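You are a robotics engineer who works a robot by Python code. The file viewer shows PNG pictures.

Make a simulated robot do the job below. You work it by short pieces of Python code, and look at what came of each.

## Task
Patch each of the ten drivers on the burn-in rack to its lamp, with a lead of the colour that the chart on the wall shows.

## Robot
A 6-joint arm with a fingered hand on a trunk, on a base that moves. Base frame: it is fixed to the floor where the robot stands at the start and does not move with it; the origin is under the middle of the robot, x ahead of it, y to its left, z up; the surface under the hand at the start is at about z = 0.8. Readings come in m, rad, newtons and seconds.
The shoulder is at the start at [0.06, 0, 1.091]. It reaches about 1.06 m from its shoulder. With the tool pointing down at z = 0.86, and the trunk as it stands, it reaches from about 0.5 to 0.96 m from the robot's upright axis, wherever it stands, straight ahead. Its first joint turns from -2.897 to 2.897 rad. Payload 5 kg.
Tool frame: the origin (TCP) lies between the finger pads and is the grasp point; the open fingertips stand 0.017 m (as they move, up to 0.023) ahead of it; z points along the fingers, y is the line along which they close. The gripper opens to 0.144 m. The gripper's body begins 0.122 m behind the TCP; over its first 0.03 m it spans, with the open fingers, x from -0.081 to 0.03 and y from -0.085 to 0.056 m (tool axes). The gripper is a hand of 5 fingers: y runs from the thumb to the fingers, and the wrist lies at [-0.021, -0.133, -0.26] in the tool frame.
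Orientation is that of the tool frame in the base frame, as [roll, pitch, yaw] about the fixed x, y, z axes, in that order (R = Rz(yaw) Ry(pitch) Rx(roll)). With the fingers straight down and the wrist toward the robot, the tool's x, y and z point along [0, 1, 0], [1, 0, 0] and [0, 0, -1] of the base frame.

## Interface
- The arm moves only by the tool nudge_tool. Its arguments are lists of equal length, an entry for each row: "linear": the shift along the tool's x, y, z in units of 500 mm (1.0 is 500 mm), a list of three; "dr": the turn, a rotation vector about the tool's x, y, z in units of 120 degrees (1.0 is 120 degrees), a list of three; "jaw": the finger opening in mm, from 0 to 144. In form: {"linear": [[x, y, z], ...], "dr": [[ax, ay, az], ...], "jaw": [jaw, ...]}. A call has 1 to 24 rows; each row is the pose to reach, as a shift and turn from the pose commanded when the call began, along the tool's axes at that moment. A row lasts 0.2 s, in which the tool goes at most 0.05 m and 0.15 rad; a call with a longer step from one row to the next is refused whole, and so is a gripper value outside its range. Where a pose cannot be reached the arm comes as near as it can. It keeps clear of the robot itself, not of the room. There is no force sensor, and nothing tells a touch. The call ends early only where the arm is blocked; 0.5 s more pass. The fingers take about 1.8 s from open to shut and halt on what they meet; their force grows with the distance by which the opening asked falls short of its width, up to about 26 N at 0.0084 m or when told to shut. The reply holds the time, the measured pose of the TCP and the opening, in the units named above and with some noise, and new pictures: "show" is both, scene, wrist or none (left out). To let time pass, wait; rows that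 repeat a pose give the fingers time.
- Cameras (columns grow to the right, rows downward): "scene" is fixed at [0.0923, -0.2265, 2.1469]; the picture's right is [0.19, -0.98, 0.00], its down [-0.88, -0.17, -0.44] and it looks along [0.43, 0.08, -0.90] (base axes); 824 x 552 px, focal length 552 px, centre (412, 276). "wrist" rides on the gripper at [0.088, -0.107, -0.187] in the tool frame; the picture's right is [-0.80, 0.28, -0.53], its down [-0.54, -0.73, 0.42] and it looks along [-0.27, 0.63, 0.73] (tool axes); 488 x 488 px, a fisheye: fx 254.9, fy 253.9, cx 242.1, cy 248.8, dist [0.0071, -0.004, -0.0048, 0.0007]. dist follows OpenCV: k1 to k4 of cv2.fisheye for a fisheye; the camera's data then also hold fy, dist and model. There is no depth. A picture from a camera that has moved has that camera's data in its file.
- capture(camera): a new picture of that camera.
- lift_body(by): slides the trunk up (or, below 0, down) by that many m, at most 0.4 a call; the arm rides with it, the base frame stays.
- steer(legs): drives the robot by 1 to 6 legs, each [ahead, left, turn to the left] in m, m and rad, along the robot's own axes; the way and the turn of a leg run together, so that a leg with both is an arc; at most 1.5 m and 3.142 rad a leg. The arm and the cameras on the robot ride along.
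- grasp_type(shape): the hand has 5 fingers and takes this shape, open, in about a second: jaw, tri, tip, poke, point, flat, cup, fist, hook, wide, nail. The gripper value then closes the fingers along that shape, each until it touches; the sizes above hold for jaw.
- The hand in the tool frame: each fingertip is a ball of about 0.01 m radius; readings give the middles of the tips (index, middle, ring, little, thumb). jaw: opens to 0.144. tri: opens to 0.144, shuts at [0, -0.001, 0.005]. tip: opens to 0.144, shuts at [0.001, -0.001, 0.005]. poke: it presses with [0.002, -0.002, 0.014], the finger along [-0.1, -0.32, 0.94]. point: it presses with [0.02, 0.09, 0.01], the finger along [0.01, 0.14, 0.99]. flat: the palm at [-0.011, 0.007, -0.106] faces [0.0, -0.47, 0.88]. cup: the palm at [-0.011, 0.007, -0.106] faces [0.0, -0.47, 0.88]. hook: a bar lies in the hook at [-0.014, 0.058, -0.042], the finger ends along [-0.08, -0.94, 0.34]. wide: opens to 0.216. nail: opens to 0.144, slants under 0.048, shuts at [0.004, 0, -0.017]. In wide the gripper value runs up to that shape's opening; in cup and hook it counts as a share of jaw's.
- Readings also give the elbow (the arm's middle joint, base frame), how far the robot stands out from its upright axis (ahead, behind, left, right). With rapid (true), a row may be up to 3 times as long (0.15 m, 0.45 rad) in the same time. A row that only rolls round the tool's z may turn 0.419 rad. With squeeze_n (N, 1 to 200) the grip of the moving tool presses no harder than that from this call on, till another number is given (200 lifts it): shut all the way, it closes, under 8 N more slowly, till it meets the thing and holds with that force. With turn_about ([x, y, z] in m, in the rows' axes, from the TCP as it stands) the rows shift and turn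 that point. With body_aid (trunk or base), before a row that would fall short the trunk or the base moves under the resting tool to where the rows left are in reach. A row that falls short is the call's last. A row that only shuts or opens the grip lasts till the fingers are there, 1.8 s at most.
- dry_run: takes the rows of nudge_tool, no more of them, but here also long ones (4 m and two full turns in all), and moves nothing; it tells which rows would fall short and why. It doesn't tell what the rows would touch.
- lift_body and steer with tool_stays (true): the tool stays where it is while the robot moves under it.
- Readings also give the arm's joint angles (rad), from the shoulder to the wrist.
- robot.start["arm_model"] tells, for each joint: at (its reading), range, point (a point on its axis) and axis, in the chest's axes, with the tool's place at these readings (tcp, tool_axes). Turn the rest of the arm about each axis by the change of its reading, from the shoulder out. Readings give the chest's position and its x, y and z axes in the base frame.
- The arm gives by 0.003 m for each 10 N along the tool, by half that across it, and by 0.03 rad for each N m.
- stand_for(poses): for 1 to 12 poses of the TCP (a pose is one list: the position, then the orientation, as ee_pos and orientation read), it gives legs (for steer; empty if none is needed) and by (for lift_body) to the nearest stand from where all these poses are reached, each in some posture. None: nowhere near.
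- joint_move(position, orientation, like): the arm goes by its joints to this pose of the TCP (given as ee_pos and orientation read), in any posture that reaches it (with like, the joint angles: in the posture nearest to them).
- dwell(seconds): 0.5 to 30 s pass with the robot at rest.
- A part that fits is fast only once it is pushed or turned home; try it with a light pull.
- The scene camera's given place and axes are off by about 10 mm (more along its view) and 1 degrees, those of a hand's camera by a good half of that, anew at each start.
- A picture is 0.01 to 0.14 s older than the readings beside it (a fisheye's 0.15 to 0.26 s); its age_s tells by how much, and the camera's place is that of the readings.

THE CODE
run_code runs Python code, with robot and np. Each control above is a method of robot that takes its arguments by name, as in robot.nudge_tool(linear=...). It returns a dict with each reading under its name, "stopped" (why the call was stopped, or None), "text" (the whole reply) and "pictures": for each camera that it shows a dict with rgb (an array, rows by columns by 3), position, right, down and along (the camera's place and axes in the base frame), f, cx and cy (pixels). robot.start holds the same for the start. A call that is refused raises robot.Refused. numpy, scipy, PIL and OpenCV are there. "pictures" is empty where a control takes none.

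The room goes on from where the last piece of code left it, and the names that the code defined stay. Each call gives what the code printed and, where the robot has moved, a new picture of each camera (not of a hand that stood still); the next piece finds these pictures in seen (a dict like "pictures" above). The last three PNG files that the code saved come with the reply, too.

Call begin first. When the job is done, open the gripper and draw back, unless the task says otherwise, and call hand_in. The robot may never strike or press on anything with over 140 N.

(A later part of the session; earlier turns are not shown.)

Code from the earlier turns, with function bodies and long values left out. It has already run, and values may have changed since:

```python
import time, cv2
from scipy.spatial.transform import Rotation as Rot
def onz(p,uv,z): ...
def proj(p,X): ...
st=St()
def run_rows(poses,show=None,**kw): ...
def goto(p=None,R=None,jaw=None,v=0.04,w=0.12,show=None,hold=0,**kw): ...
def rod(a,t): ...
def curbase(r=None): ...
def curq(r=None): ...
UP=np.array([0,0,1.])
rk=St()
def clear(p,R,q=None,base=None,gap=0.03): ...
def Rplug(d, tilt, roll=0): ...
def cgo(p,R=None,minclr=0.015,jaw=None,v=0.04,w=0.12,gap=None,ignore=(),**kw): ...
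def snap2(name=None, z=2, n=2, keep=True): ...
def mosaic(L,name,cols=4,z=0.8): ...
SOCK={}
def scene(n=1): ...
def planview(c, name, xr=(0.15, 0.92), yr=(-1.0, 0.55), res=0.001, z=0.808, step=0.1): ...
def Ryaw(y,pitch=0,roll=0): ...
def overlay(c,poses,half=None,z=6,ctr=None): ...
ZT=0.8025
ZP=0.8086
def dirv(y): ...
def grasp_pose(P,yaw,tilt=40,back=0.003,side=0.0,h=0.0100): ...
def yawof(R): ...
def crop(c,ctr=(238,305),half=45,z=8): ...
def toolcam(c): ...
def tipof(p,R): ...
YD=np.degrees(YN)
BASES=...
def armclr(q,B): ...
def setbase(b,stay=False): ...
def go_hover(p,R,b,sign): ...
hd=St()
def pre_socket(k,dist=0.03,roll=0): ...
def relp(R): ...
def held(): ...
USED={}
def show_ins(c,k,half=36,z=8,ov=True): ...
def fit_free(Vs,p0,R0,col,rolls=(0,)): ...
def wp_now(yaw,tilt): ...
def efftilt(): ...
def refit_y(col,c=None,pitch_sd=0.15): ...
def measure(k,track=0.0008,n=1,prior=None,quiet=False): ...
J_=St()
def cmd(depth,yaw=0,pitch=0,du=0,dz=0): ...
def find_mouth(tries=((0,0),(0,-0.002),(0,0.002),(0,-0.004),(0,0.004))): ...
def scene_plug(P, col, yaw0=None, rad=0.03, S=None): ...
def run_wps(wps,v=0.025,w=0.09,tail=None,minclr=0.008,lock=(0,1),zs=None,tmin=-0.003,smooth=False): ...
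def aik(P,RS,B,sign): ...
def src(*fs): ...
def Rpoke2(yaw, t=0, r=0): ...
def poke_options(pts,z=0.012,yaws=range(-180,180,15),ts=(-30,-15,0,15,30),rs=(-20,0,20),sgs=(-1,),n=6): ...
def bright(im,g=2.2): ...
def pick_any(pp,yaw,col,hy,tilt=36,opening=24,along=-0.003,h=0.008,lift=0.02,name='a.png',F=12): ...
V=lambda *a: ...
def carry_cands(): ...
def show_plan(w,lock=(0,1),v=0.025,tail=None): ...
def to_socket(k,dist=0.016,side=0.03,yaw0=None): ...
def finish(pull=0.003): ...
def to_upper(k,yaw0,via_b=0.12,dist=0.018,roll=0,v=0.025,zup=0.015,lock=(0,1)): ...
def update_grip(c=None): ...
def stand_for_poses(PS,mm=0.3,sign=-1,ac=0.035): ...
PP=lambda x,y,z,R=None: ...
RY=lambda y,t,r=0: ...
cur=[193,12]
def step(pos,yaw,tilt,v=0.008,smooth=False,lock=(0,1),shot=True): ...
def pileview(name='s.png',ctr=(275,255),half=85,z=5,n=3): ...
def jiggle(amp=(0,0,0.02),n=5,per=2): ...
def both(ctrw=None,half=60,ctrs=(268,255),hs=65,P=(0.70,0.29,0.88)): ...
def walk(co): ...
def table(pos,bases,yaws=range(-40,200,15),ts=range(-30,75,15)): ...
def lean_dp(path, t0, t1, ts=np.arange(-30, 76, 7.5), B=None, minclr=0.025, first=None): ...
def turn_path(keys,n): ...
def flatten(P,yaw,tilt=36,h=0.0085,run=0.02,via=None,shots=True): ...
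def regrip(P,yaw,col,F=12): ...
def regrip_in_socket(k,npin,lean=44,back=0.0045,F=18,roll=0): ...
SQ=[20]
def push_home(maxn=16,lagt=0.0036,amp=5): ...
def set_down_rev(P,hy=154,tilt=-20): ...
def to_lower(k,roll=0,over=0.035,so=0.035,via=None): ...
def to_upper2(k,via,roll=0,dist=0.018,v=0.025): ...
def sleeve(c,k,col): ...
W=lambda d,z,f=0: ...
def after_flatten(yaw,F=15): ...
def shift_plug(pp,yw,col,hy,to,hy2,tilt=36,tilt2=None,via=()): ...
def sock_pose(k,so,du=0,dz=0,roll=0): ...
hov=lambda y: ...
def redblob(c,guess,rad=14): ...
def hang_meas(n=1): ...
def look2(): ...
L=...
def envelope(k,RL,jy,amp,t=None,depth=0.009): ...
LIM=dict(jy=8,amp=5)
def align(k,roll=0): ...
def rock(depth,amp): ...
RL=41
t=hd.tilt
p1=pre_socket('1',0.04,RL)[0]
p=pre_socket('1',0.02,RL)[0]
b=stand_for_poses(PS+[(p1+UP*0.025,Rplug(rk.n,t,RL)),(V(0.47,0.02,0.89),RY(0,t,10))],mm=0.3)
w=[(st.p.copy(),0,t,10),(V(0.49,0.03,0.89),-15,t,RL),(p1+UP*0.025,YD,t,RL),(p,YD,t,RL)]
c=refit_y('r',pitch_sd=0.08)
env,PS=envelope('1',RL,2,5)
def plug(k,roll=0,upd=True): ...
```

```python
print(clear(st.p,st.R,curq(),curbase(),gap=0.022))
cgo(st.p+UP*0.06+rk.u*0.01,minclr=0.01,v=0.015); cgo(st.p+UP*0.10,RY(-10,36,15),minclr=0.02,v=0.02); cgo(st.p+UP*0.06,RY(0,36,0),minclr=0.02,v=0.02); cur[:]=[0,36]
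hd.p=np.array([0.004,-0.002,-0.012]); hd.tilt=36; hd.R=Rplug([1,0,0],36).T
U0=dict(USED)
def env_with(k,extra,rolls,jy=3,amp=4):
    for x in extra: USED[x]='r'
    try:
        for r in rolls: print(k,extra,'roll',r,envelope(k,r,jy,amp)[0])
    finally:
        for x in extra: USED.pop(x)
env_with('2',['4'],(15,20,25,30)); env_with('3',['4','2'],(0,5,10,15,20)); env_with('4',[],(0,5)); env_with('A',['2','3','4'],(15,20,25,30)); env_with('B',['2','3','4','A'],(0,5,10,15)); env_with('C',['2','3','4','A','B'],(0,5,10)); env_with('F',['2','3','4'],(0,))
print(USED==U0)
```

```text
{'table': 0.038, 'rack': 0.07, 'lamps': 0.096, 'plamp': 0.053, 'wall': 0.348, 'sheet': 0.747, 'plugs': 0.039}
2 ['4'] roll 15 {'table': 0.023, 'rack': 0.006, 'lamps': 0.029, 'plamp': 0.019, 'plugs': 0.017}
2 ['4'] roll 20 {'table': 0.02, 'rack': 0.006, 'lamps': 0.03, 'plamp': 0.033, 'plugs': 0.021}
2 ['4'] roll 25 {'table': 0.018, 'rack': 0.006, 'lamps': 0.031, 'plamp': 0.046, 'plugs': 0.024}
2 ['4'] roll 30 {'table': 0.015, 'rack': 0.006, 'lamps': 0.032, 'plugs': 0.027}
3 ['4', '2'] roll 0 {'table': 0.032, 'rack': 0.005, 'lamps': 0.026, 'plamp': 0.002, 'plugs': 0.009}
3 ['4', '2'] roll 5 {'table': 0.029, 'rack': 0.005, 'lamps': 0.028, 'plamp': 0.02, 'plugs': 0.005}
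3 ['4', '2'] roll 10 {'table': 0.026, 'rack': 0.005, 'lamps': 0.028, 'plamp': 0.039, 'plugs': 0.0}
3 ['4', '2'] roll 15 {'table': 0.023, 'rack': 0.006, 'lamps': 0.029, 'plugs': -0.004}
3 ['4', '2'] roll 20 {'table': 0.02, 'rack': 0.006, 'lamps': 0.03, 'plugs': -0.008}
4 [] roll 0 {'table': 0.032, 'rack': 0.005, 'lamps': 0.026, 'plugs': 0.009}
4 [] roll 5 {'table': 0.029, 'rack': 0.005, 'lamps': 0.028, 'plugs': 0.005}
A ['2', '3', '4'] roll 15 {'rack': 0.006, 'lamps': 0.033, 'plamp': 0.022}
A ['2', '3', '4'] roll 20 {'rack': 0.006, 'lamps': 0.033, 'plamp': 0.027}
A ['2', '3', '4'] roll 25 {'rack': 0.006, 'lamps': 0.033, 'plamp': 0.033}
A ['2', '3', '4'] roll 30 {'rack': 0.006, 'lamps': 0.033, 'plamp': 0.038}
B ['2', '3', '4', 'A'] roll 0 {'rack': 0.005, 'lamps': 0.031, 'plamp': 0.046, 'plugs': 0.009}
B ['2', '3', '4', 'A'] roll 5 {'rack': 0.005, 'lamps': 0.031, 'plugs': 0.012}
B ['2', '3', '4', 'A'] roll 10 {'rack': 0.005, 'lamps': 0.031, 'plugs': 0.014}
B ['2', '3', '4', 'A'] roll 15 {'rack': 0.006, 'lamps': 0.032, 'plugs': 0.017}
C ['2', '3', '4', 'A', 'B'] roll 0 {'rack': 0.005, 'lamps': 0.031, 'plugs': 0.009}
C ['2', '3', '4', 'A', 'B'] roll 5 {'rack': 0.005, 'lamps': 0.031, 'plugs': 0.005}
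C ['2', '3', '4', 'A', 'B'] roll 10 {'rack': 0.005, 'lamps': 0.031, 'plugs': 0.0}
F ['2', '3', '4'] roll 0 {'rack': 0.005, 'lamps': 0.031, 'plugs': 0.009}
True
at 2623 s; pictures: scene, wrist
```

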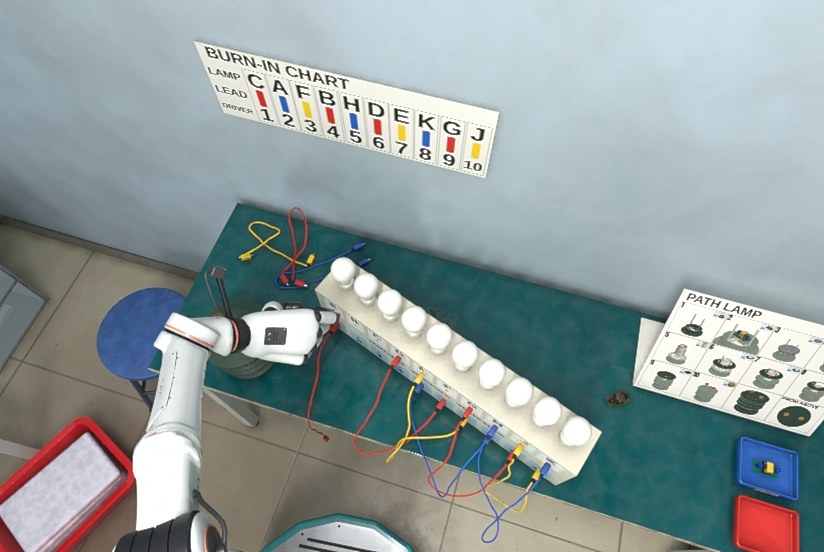

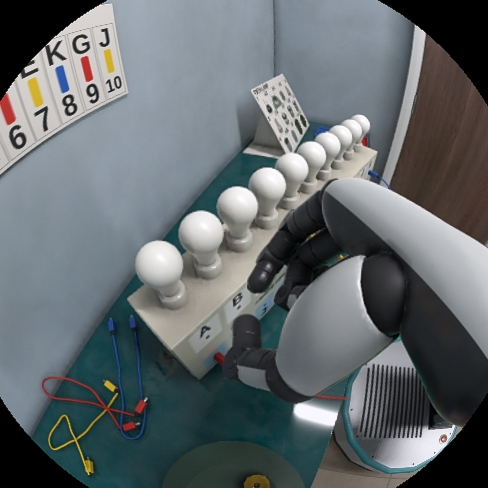

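```python
USED['4']='r'; USED['2']='b'
for t in (31,34,37,40):
    hd.tilt=t; hd.R=Rplug([1,0,0],t).T
    for r in (0,3,6):
        for jy in (0,3): e=envelope('3',r,jy,3)[0]; print(t,r,jy,e.get('plamp'),e['plugs'],end=' | ')
    print()
USED.pop('4'); USED.pop('2'); hd.tilt=36; hd.R=Rplug([1,0,0],36).T
S=scene(3); planview(S,'a.png',xr=(0.5,0.92),yr=(-0.1,0.5),res=0.0005,step=0.05)
```

```text
31 0 0 0.023 0.003 | 31 0 3 0.019 0.005 | 31 3 0 0.035 0.004 | 31 3 3 0.03 0.006 | 31 6 0 0.047 0.004 | 31 6 3 0.041 0.006 | 
34 0 0 0.016 0.006 | 34 0 3 0.011 0.008 | 34 3 0 0.028 0.007 | 34 3 3 0.022 0.008 | 34 6 0 0.039 0.004 | 34 6 3 0.033 0.005 | 
37 0 0 0.009 0.009 | 37 0 3 0.002 0.009 | 37 3 0 0.02 0.007 | 37 3 3 0.014 0.008 | 37 6 0 0.032 0.004 | 37 6 3 0.025 0.005 | 
40 0 0 0.002 0.009 | 40 0 3 -0.005 0.009 | 40 3 0 0.014 0.006 | 40 3 3 0.006 0.007 | 40 6 0 0.025 0.003 | 40 6 3 0.017 0.004 |
at 2627 s; pictures: a.png
```

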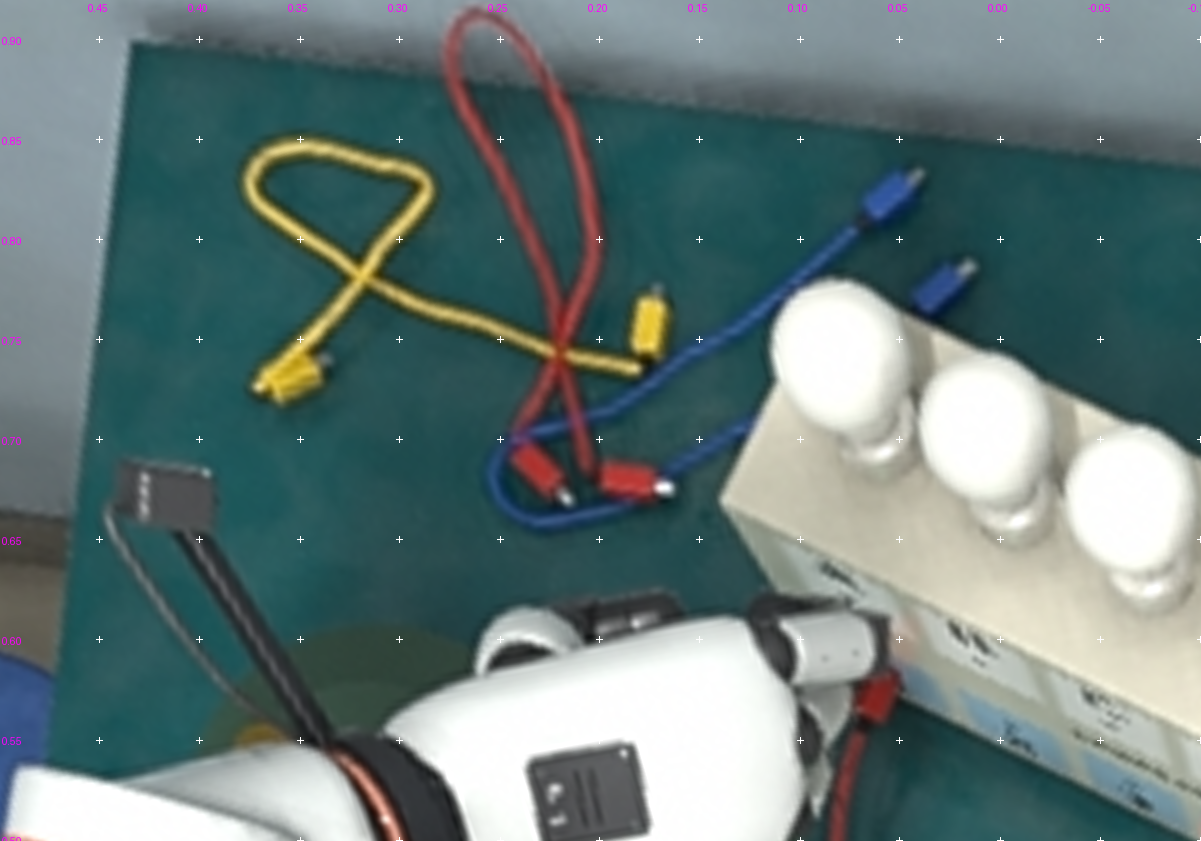

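```python
def scan_grip(P,y,dys=(-30,-20,-10,0,10,20,30),tilts=(-30,-15,0,15,28,36),top=6,mc0=0.004):
    out=[]
    for rev in (0,1):
        for t in tilts:
            for dy in dys:
                p,R=grasp_pose(P,np.radians(y+180*rev+dy),t,back=0,h=0.008); cl=clear(p,R,gap=0.024); mc=min(v for k,v in cl.items() if k!='table')
                if mc<mc0: continue
                ms=[]
                for pp_ in (p,p+UP*0.06):
                    q,m=aik(pp_,R,BASES,-1); ms.append(np.where(armclr(q,BASES)>0.025,m,-1))
                m2=np.min(ms,0); i=m2.argmax()
                if m2[i]>0.12: out.append((round(float(min(mc,0.03)+0.03*min(m2[i],0.4)-0.0005*abs(dy)),3),rev,t,dy,min((v,k) for k,v in cl.items() if k!='table'),round(float(m2[i]),2),BASES[i].round(2).tolist()))
    out.sort(reverse=True)
    for x in out[:top]: print('   ',x)
    return out
B2a=scene_plug if False else None
for P,y in [((0.822,0.055),-48),((0.777,0.03),-52),((0.68,0.186),-95),((0.684,0.231),-135),((0.757,0.175),-3)]:
    print(P,y); scan_grip(V(*P,ZP),y)
print('poke'); o=poke_options([(0.82,0.055),(0.79,-0.03),(0.76,-0.12)],z=0.013)
```

```text
(0.822, 0.055) -48
    (0.007, 0, 36, 20, (0.005, 'wall'), 0.44, [0.0, 0.25, 0.0, 1.16])
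(0.777, 0.03) -52
(0.68, 0.186) -95
    (0.032, 0, 28, 10, (0.031, 'wall'), 0.22, [0.0, 0.25, 0.0, 1.09])
    (0.03, 0, 36, 10, (0.036, 'wall'), 0.18, [0.0, 0.25, 0.0, 1.09])
    (0.029, 0, 15, 20, (0.042, 'plamp'), 0.31, [0.0, 0.15, 0.0, 1.09])
    (0.028, 1, -30, -20, (0.026, 'plamp'), 0.73, [-0.02, 0.24, 0.0, 1.18])
    (0.027, 1, -30, -30, (0.048, 'plamp'), 0.61, [-0.05, 0.35, 0.0, 1.16])
    (0.026, 0, 28, 20, (0.039, 'plamp'), 0.19, [0.0, 0.15, 0.0, 1.09])
(0.684, 0.231) -135
    (0.042, 1, -15, 0, (0.045, 'plamp'), 0.52, [-0.02, 0.29, 0.0, 1.18])
    (0.041, 1, -30, 0, (0.082, 'plamp'), 0.38, [-0.05, 0.35, 0.0, 1.16])
    (0.037, 1, -15, 10, (0.03, 'plamp'), 0.61, [-0.02, 0.24, 0.0, 1.18])
    (0.037, 1, -30, 10, (0.067, 'plamp'), 0.55, [-0.05, 0.35, 0.0, 1.16])
    (0.036, 1, -15, -10, (0.056, 'plamp'), 0.37, [-0.02, 0.29, 0.0, 1.18])
    (0.032, 1, -30, 20, (0.047, 'plamp'), 0.73, [-0.02, 0.29, 0.0, 1.18])
(0.757, 0.175) -3
    (0.041, 0, 15, 0, (0.058, 'rack'), 0.37, [-0.02, 0.29, 0.0, 1.18])
    (0.04, 0, 28, 0, (0.028, 'plamp'), 0.72, [0.0, 0.25, 0.0, 1.16])
    (0.037, 0, 36, -10, (0.032, 'plamp'), 0.75, [-0.05, 0.35, 0.0, 1.16])
    (0.037, 0, 28, -10, (0.058, 'plamp'), 0.55, [-0.02, 0.29, 0.0, 1.18])
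    (0.037, 0, 15, 10, (0.048, 'rack'), 0.52, [-0.02, 0.29, 0.0, 1.18])
    (0.032, 0, 36, -20, (0.067, 'plamp'), 0.55, [-0.05, 0.35, 0.0, 1.16])
poke
at 2627 s; pictures: none, as the robot has not moved
```

```python
P=V(0.68,0.186,ZP+0.002); hy=-85; t=30
pg_,R=grasp_pose(P,np.radians(hy),t,0.004,0,0.010); d=dirv(np.radians(hy)); ph_=pg_+UP*0.035-d*0.035
print(clear(pg_,R,gap=0.024),clear(ph_,R,gap=0.024))
b=stand_for_poses([(pg_,R),(ph_,R),(pg_+UP*0.08,R)],mm=0.25)
```

```text
{'table': 0.004, 'rack': 0.097, 'lamps': 0.143, 'plamp': 0.055, 'wall': 0.033, 'sheet': 0.918, 'plugs': 0.141} {'table': 0.039, 'rack': 0.128, 'lamps': 0.167, 'plamp': 0.052, 'wall': 0.04, 'sheet': 0.953, 'plugs': 0.17}
stand [0.   0.25 0.   1.09] 0.22
at 2627 s; pictures: none, as the robot has not moved
```

```python
goto(jaw=25,hold=1)
go_hover(ph_+UP*0.06,R,b,-1); c1=snap2(n=2); cgo(ph_+UP*0.005,R,minclr=0.01,ignore=('table',),v=0.015); cur[:]=[hy,t]; c2=snap2(n=2)
ims=[]
for c in (c1,c2):
    x,y=proj(c,V(0.69,0.20,0.81)).astype(int); ims.append(bright(crop(c,(x,y),half=60,z=6),1.8))
mosaic(ims,'a.png',cols=2,z=1)
```

```text
at 2659 s; pictures: scene, wrist, a.png
```

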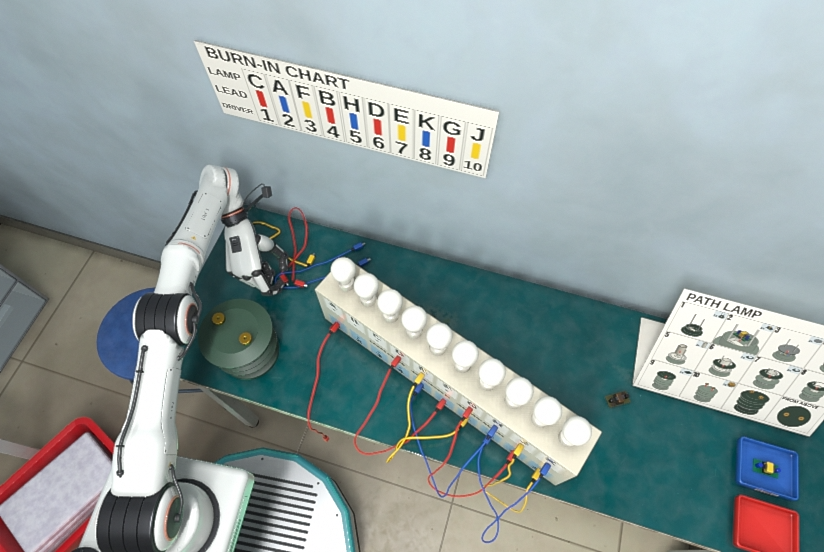

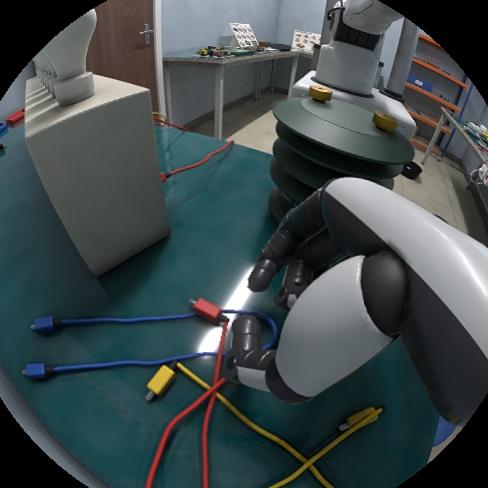

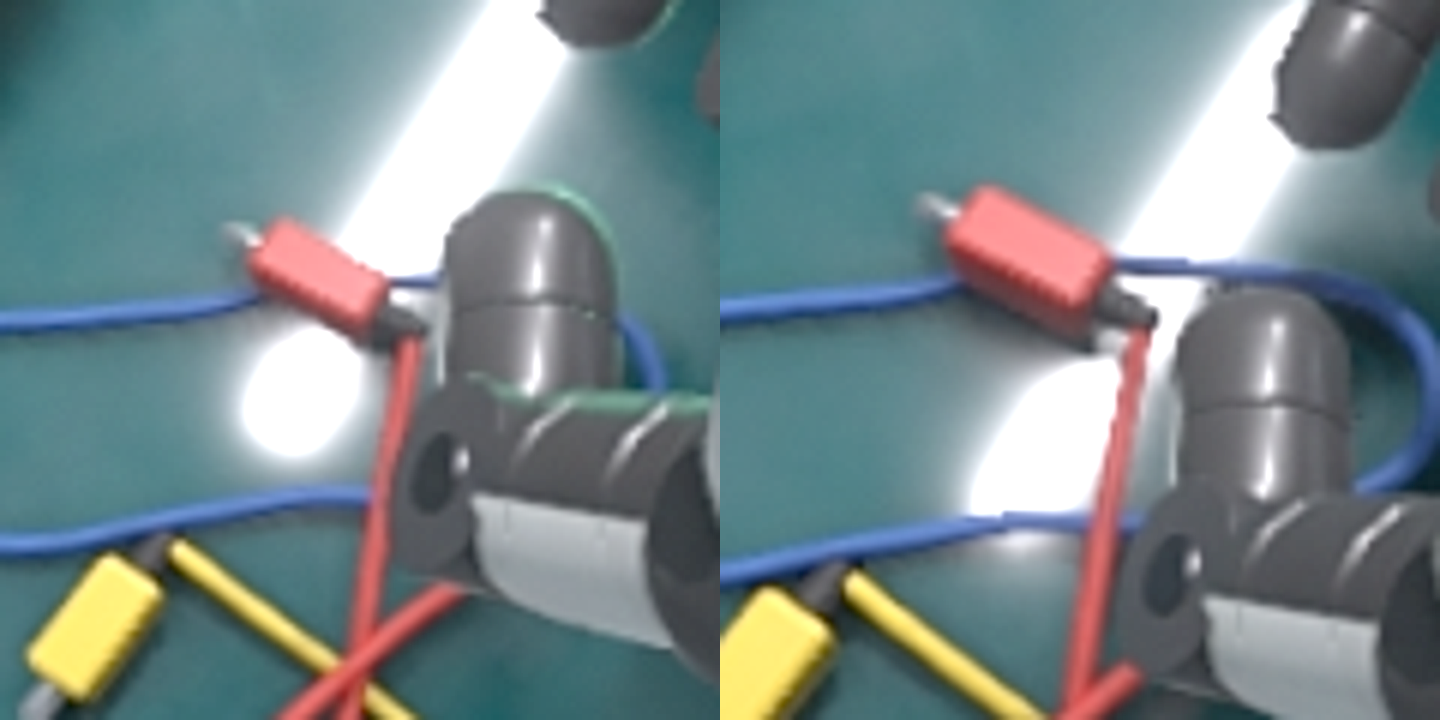

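```python
R0=Ryaw(np.radians(-96))@rod([0,1,0],np.radians(-12))
e,pf,Rf,dv=fit_free([c1,c2],V(0.679,0.185,ZP+0.003),R0,'r',rolls=(0,15,-15)); print(e,pf,pf[2]-ZT,dv*1000); print('yaw',np.degrees(yawof(Rf)),'pitch',np.degrees(np.arcsin(Rf[2,0])),'roll',np.degrees(np.arcsin(Rf[2,1])))
mosaic([cv2.resize(overlay(c,[(pf+d_,Rf)]),(600,600)) for c,d_ in zip([c1,c2],dv)],'a.png',cols=2,z=1)
for uv in [(1130,265),(1230,270),(1330,280),(940,287),(850,297)]:
    x,y=proj(c2,V(0.69,0.20,0.81)).astype(int); print(onz(c2,np.array([x-60+(uv[0]-720)/6-0.5,y-60+uv[1]/6-0.5]),ZT+0.0023))
```

```text
0.6025199554037474 [0.6782 0.1848 0.8126] 0.01008818415569146 [[ 0.1221  0.0096 -0.2268]
 [-0.112   0.015   0.2552]]
yaw -96.43610666774882 pitch -0.5355621142431161 roll 1.0383560342813396
[0.6689 0.1981 0.8048]
[0.6633 0.2135 0.8048]
[0.6588 0.2294 0.8048]
[0.6853 0.1714 0.8048]
[0.6932 0.1588 0.8048]
at 2659 s; pictures: a.png
```

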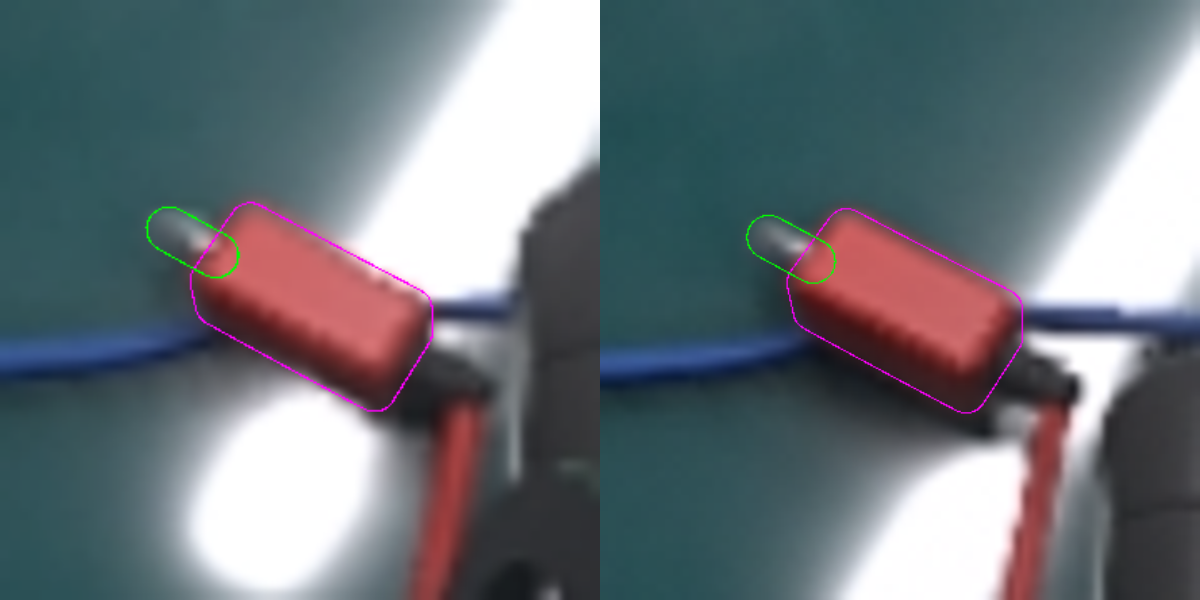

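```python
pp=pf+dv[1]; yw=yawof(Rf)
for hy_,t_ in ((-92,34),(-90,32),(-88,34),(-85,34)):
    p,R=grasp_pose(pp,np.radians(hy_),t_,0.004,0,0.012); print(hy_,t_,{a:b for a,b in clear(p,R,gap=0.024).items() if b<0.06},[aik(x,R,curbase()[None],-1)[1][0].round(2) for x in (p,p+UP*0.03,p+UP*0.08)])
hy=-88; t=33
pick_any(pp,yw,'r',hy,tilt=t,opening=24,along=-0.004,h=0.0118,F=16); cur[:]=[hy,t]
print(relp(hd.R),efftilt(),hd.R.T@(st.last['fingertips'][0]-hd.p),hd.R.T@(st.last['fingertips'][4]-hd.p))
```

```text
-92 34 {'table': 0.005, 'wall': 0.016} [np.float64(-0.12), np.float64(-0.03), np.float64(-1.0)]
-90 32 {'table': 0.006, 'wall': 0.021} [np.float64(0.12), np.float64(0.17), np.float64(0.06)]
-88 34 {'table': 0.005, 'plamp': 0.057, 'wall': 0.028} [np.float64(0.18), np.float64(0.23), np.float64(0.16)]
-85 34 {'table': 0.005, 'plamp': 0.053, 'wall': 0.037} [np.float64(0.19), np.float64(0.22), np.float64(0.29)]
in hand [ 0.0062 -0.0019 -0.0135] [-1.2  0.6  7.6] fit 0.93 balls in plug axes [-0.0015 -0.015   0.0011] [-0.0056  0.0145  0.0021]
zerr -0.0000 gap 0.009 0.0077 lifted [ 0.0056 -0.0021 -0.0134] fit 1.08
[-3.4  0.5  2.9] 33.633776551556004 [-0.0029 -0.0143  0.0012] [-0.0058  0.0141  0.004 ]
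at 2675 s; pictures: scene, wrist, a.png
```

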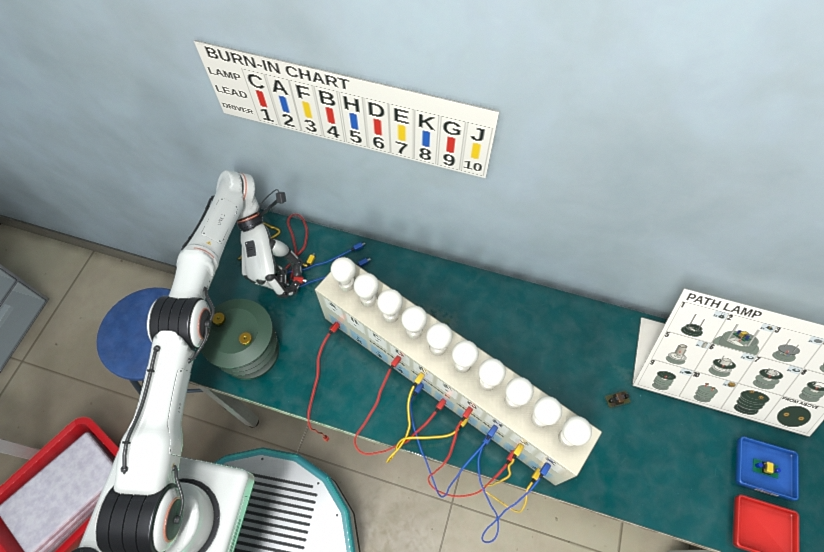

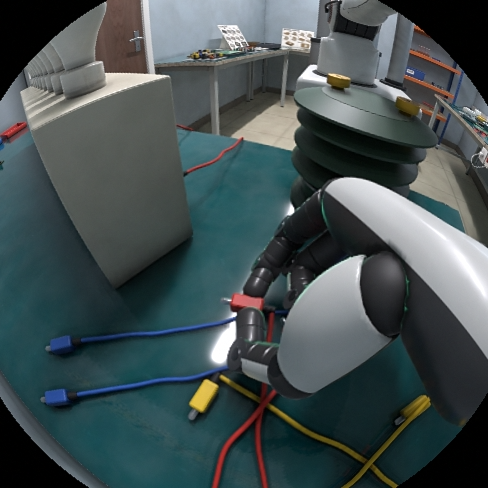

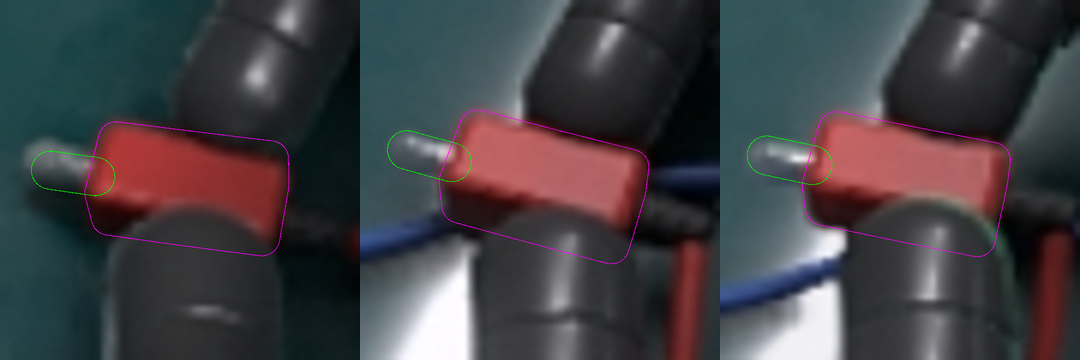

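```python
G2=(hd.p.copy(),hd.R.copy())
w=[wp_now(*cur),(V(0.69,0.19,0.89),-75,35),(V(0.72,0.21,0.98),-45,42),(V(0.75,0.22,1.08),-15,52),(V(0.77,0.23,1.16),3,58)]
show_plan(w); run_wps(w,v=0.012); cur[:]=[3,58]
L=look2(); step((0.77,0.23,1.24),3,58,v=0.008,shot=False); L+=look2(); mosaic(L,'a.png',cols=2,z=1)
```

```text
24 None {'table': 0.049, 'plamp': 0.039, 'wall': 0.037}
plan None 32 {'table': 0.036, 'plamp': 0.039, 'wall': 0.031}
Traceback (most recent call last):
  File "code270", line 3, in <module>
    show_plan(w); run_wps(w,v=0.012); cur[:]=[3,58]
                  ~~~~~~~^^^^^^^^^^^
  File "code90", line 14, in run_wps
    if pl is None or min(v_ for k,v_ in hc.items() if k!='table')<minclr or hc['table']<tmin: raise RuntimeError('no safe plan')
                                                                                              ^^^^^^^^^^^^^^^^^^^^^^^^^^^^^^^^^^
RuntimeError: no safe plan
at 2675 s; pictures: none, as the robot has not moved
```

```python
path=[(st.p.copy(),-88)]+[(V(*k[:3]),k[3]) for k in [(0.68,0.19,0.85,-80),(0.685,0.195,0.88,-70),(0.70,0.20,0.92,-58),(0.71,0.21,0.96,-45),(0.73,0.215,1.02,-30),(0.75,0.22,1.08,-15),(0.76,0.225,1.12,-5),(0.77,0.23,1.16,3)]]
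mm,b,wp=lean_dp(path,33,58,ts=np.arange(3,76,5.0))
for p,y,t in wp: print(p.round(2),y,t,aik(p,RY(y,t),curbase()[None],-1)[1].round(2),armclr(aik(p,RY(y,t),curbase()[None],-1)[0],curbase()[None]).round(3))
pl=show_plan([wp_now(*cur)]+wp[1:],v=0.012)
```

```text
lean_dp margin -1.00 base [-0.    0.25  0.    1.09] [33. 33. 38. 43. 43. 53. 58. 58. 58.]
[0.68 0.18 0.82] -88 33.0 [0.21] [0.046]
[0.68 0.19 0.85] -80 33.0 [0.13] [0.086]
[0.68 0.2  0.88] -70 38.0 [-0.12] [0.113]
[0.7  0.2  0.92] -58 43.0 [-0.18] [0.145]
[0.71 0.21 0.96] -45 43.0 [0.02] [0.171]
[0.73 0.22 1.02] -30 53.0 [0.38] [0.188]
[0.75 0.22 1.08] -15 58.0 [0.69] [0.218]
[0.76 0.22 1.12] -5 58.0 [0.7] [0.25]
[0.77 0.23 1.16] 3 58.0 [0.7] [0.282]
34 None {'table': 0.036, 'plamp': 0.024, 'wall': 0.035}
at 2675 s; pictures: none, as the robot has not moved
```

```python
print(curq())
for z in (0.9,1.0,1.1):
  for t in (20,33,45,58,70):
    row=[]
    for y in (-90,-75,-60,-45,-30,-15):
        p=V(0.70,0.21,z); q,m=aik(p,RY(y,t),curbase()[None],-1); cl=min(v for k,v in clear(p,RY(y,t),gap=0.01).items()); row.append('%5.2f q4 %5.2f q5 %5.2f c%.2f'%(m[0],q[0][4],q[0][5],cl))
    print(z,t,' | '.join(row))
```

```text
[-0.127  1.335  0.     0.595 -2.553 -2.522  1.29 ]
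0.9 20 -1.00 q4 -1.85 q5 -3.14 c-0.00 |  0.29 q4 -2.50 q5 -2.55 c0.03 | -0.02 q4 -2.88 q5 -2.15 c0.04 | -0.27 q4  3.13 q5 -1.85 c0.03 | -0.04 q4  2.90 q5 -1.58 c0.02 |  0.18 q4  2.69 q5 -1.32 c0.03
0.9 33 -1.00 q4 -2.01 q5 -3.14 c0.00 |  0.18 q4 -2.69 q5 -2.49 c0.05 | -0.21 q4 -3.08 q5 -2.06 c0.04 | -0.06 q4  2.93 q5 -1.74 c0.01 |  0.19 q4  2.67 q5 -1.45 c0.00 |  0.46 q4  2.41 q5 -1.18 c0.00
0.9 45 -1.00 q4 -2.16 q5 -3.14 c0.01 |  0.07 q4 -2.79 q5 -2.52 c0.06 | -0.21 q4  3.07 q5 -2.05 c0.03 |  0.10 q4  2.77 q5 -1.71 c0.01 |  0.39 q4  2.47 q5 -1.42 c-0.01 |  0.64 q4  2.15 q5 -1.16 c-0.01
0.9 58 -1.00 q4 -2.32 q5 -3.14 c0.01 |  0.02 q4 -2.84 q5 -2.64 c0.06 | -0.10 q4  2.96 q5 -2.10 c0.03 |  0.23 q4  2.63 q5 -1.76 c0.00 |  0.56 q4  2.30 q5 -1.48 c-0.01 |  0.56 q4  1.93 q5 -1.25 c-0.03
0.9 70 -1.00 q4 -2.46 q5 -3.14 c0.01 | -0.01 q4 -2.77 q5 -2.88 c0.05 | -0.05 q4  2.91 q5 -2.20 c0.03 |  0.31 q4  2.56 q5 -1.86 c0.00 |  0.65 q4  2.21 q5 -1.61 c-0.01 |  0.54 q4  1.83 q5 -1.43 c-0.03
1.0 20 -1.00 q4 -1.88 q5 -3.14 c-0.00 | -1.00 q4 -2.00 q5 -3.14 c0.03 |  0.14 q4 -2.72 q5 -2.43 c0.06 | -0.18 q4 -3.04 q5 -2.07 c0.07 | -0.14 q4  3.01 q5 -1.77 c0.08 |  0.06 q4  2.81 q5 -1.49 c0.08
1.0 33 -1.00 q4 -2.06 q5 -3.14 c0.00 | -0.11 q4 -2.31 q5 -2.97 c0.05 | -0.10 q4 -2.96 q5 -2.28 c0.07 | -0.16 q4  3.02 q5 -1.92 c0.06 |  0.09 q4  2.77 q5 -1.61 c0.06 |  0.32 q4  2.55 q5 -1.31 c0.06
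1.0 45 -1.00 q4 -2.23 q5 -3.14 c0.01 |  0.00 q4 -2.55 q5 -2.86 c0.07 | -0.26 q4 -3.13 q5 -2.23 c0.06 |  0.02 q4  2.84 q5 -1.86 c0.04 |  0.29 q4  2.57 q5 -1.54 c0.04 |  0.57 q4  2.29 q5 -1.24 c0.05
1.0 58 -1.00 q4 -2.40 q5 -3.14 c0.01 | -0.06 q4 -2.63 q5 -2.92 c0.07 | -0.16 q4  3.03 q5 -2.24 c0.04 |  0.17 q4  2.69 q5 -1.87 c0.02 |  0.48 q4  2.38 q5 -1.56 c0.02 |  0.55 q4  2.05 q5 -1.27 c0.02
1.0 70 -1.00 q4 -2.57 q5 -3.14 c0.01 | -1.00 q4 -2.55 q5 -3.14 c0.06 | -0.09 q4  2.95 q5 -2.31 c0.03 |  0.27 q4  2.60 q5 -1.94 c0.01 |  0.60 q4  2.26 q5 -1.64 c-0.01 |  0.49 q4  1.89 q5 -1.40 c-0.01
1.1 20 -1.00 q4 -1.92 q5 -3.14 c-0.00 | -1.00 q4 -2.09 q5 -3.14 c0.03 | -1.00 q4 -2.14 q5 -3.14 c0.06 | -0.02 q4 -2.88 q5 -2.37 c0.07 | -0.26 q4  3.12 q5 -2.00 c0.09 | -0.06 q4  2.93 q5 -1.70 c0.12
1.1 33 -1.00 q4 -2.13 q5 -3.14 c0.00 | -1.00 q4 -2.28 q5 -3.14 c0.05 |  0.10 q4 -2.76 q5 -2.61 c0.09 | -0.27 q4  3.13 q5 -2.14 c0.11 | -0.01 q4  2.88 q5 -1.80 c0.14 |  0.18 q4  2.68 q5 -1.48 c0.13
1.1 45 -1.00 q4 -2.31 q5 -3.14 c0.01 | -1.00 q4 -2.38 q5 -3.14 c0.07 | -0.13 q4 -3.00 q5 -2.47 c0.11 | -0.07 q4  2.93 q5 -2.04 c0.13 |  0.19 q4  2.67 q5 -1.69 c0.13 |  0.43 q4  2.44 q5 -1.36 c0.13
1.1 58 -1.00 q4 -2.51 q5 -3.14 c0.01 | -1.00 q4 -2.51 q5 -3.14 c0.08 | -0.25 q4  3.12 q5 -2.42 c0.12 |  0.10 q4  2.76 q5 -2.00 c0.11 |  0.39 q4  2.47 q5 -1.65 c0.11 |  0.61 q4  2.18 q5 -1.32 c0.11
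1.1 70 -1.00 q4 -2.70 q5 -3.14 c0.01 | -1.00 q4 -2.63 q5 -3.14 c0.08 | -0.15 q4  3.01 q5 -2.45 c0.10 |  0.22 q4  2.64 q5 -2.03 c0.09 |  0.54 q4  2.32 q5 -1.70 c0.09 |  0.52 q4  1.98 q5 -1.39 c0.09
at 2675 s; pictures: none, as the robot has not moved
```

```python
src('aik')
for xx,zz in ((0.66,1.0),(0.64,1.08),(0.62,0.98)):
    path=[(st.p.copy(),-88)]+[(V(*k[:3]),k[3]) for k in [(0.675,0.195,0.86,-88),(xx,0.22,0.91,-92),(xx,0.24,(0.91+zz)/2,-102),(xx,0.25,zz,-115),(xx,0.26,zz,-130),(xx,0.27,zz+0.02,-145),(xx,0.27,zz+0.04,-160),(xx+0.01,0.27,zz+0.06,-175),(xx+0.03,0.26,zz+0.08,-190),(0.69,0.25,1.17,-205),(0.70,0.24,1.22,-215)]]
    mm,b,wp=lean_dp(path,33,-17,ts=np.arange(-42,76,7.5),minclr=0.02)
```

```text
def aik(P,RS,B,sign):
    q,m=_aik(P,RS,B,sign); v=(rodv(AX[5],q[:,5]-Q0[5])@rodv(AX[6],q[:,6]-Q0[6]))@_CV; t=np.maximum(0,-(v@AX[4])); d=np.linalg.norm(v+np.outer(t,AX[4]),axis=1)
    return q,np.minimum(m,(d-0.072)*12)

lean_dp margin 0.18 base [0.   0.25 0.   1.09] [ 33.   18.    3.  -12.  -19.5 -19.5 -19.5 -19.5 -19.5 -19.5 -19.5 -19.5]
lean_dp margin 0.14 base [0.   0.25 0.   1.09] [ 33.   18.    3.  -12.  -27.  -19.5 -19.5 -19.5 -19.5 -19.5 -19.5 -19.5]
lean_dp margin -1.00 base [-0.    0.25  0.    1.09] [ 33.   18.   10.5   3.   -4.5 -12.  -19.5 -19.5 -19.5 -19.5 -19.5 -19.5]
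at 2675 s; pictures: none, as the robot has not moved
```

```python
xx,zz=0.66,1.0
path=[(st.p.copy(),-88)]+[(V(*k[:3]),k[3]) for k in [(0.675,0.195,0.86,-88),(xx,0.22,0.91,-92),(xx,0.24,(0.91+zz)/2,-102),(xx,0.25,zz,-115),(xx,0.26,zz,-130),(xx,0.27,zz+0.02,-145),(xx,0.27,zz+0.04,-160),(xx+0.01,0.27,zz+0.06,-175),(xx+0.03,0.26,zz+0.08,-190),(0.70,0.26,1.09,-205)]]
mm,b,wp=lean_dp(path,33,-19.5,ts=np.arange(-42,76,7.5),minclr=0.02)
w=[wp_now(*cur)]+wp[1:]; pl=show_plan(w,v=0.012)
run_wps(w,v=0.012,minclr=0.015); cur[:]=[wp[-1][1]+360,wp[-1][2]]; print(curq(),cur); pileview('s.png',half=80,z=6)
```

```text
lean_dp margin 0.18 base [0.   0.25 0.   1.09] [ 33.   18.    3.  -12.  -19.5 -19.5 -19.5 -19.5 -19.5 -19.5 -19.5]
36 ((1.12, 0.12), []) {'table': 0.037, 'lamps': 0.057, 'plamp': 0.039, 'wall': 0.023}
plan ((1.12, 0.12), []) 36 {'table': 0.037, 'lamps': 0.057, 'plamp': 0.039, 'wall': 0.023}
[ 0.159  0.248  0.     1.613 -2.154 -1.056  1.679] [155, np.float64(-19.5)]
at 2689 s; pictures: scene, wrist, s.png
```

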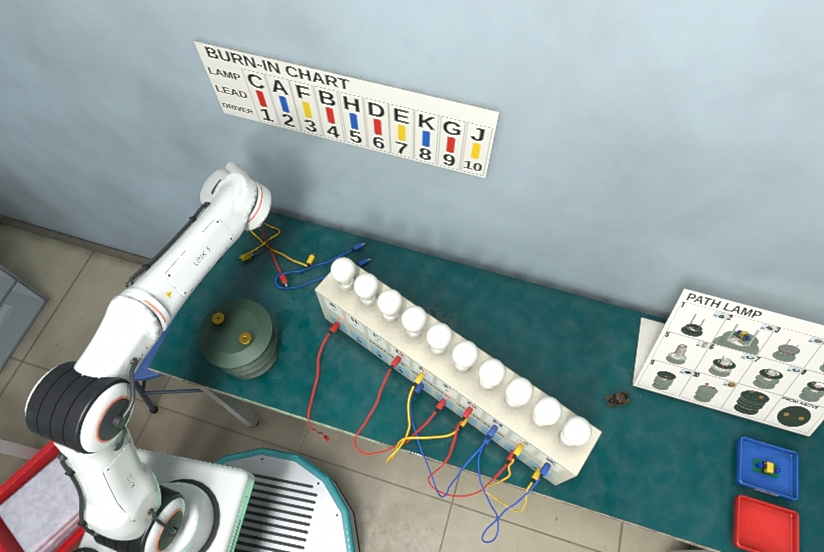

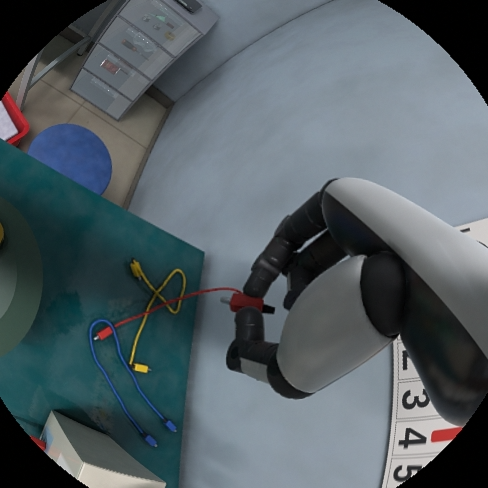

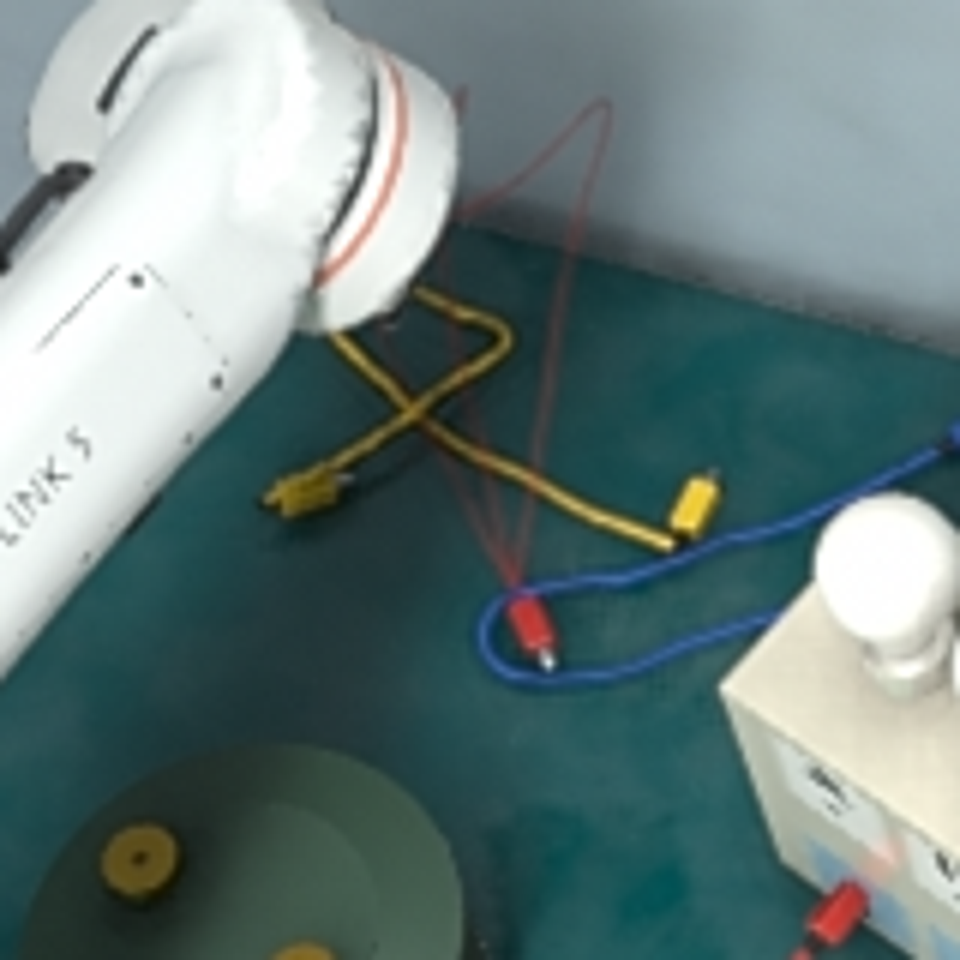

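```python
keys=[(0.73,0.245,1.09,155),(0.70,0.26,1.09,125),(0.70,0.27,1.09,80),(0.70,0.26,1.10,35),(0.71,0.26,1.12,5)]
mm,b,wp=lean_dp(turn_path(keys,17),-19.5,58,ts=np.arange(-24.5,76,7.5))
w=[wp_now(*cur)]+wp[1:]; pl=show_plan(w,v=0.012)
run_wps(w,v=0.012,minclr=0.02); cur[:]=[wp[-1][1],wp[-1][2]]; print(curq(),cur)
L=[]
for z in (1.2,1.27):
    step((0.78,0.29,z),5,58,v=0.008,shot=False); L+=look2()
mosaic(L,'a.png',cols=2,z=1)
```

```text
lean_dp margin 0.27 base [-0.    0.25  0.    1.09] [-17.   -9.5  -2.    5.5  13.   20.5  35.5  50.5  58.   65.5  65.5  65.5  65.5  65.5  58.   58.   58. ]
55 ((0.76, 0.2), []) {}
plan ((0.76, 0.2), []) 55 {}
[-0.272  0.157  0.     1.991  1.895 -0.929  0.278] [np.float64(5.0), np.float64(58.0)]
plan ((0.0, 0.3), []) 12 {}
plan ((0.0, 0.3), []) 9 {}
at 2717 s; pictures: scene, wrist, a.png
```

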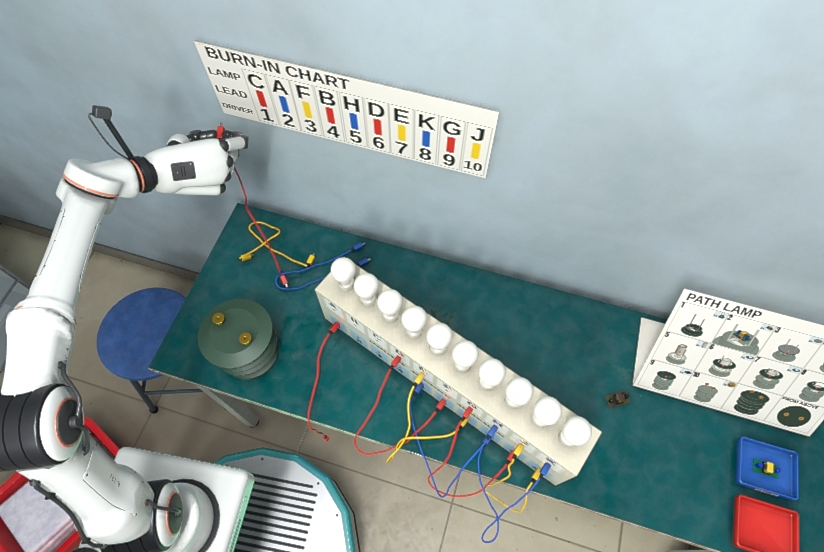

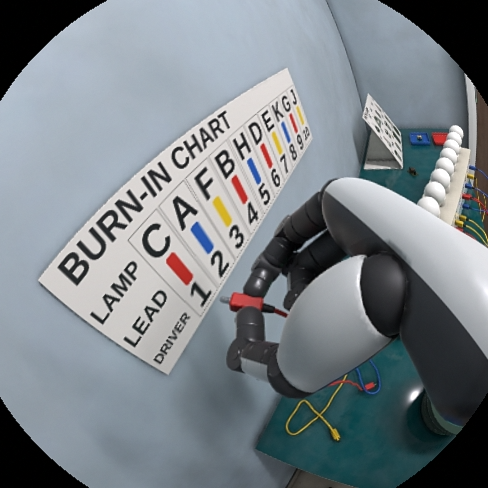

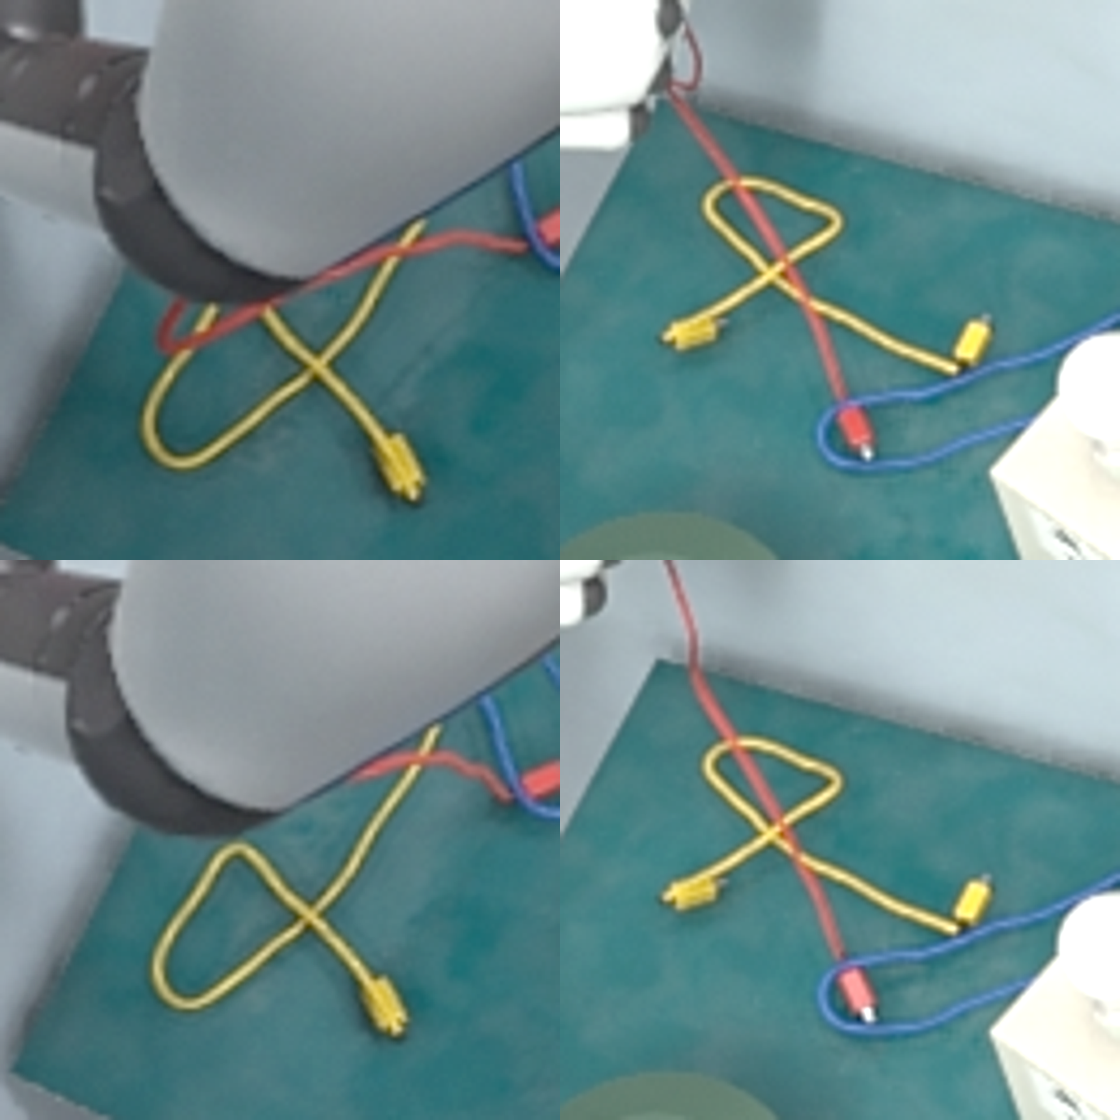

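```python
L=[]
for p in ((0.77,0.32,1.32),(0.75,0.32,1.37)):
    step(p,5,58,v=0.005,shot=False); L+=look2()
mosaic(L,'a.png',cols=2,z=1)
```

```text
plan ((0.0, 0.3), []) 12 {}
plan ((0.03, 0.3), []) 11 {}
at 2731 s; pictures: scene, wrist, a.png
```

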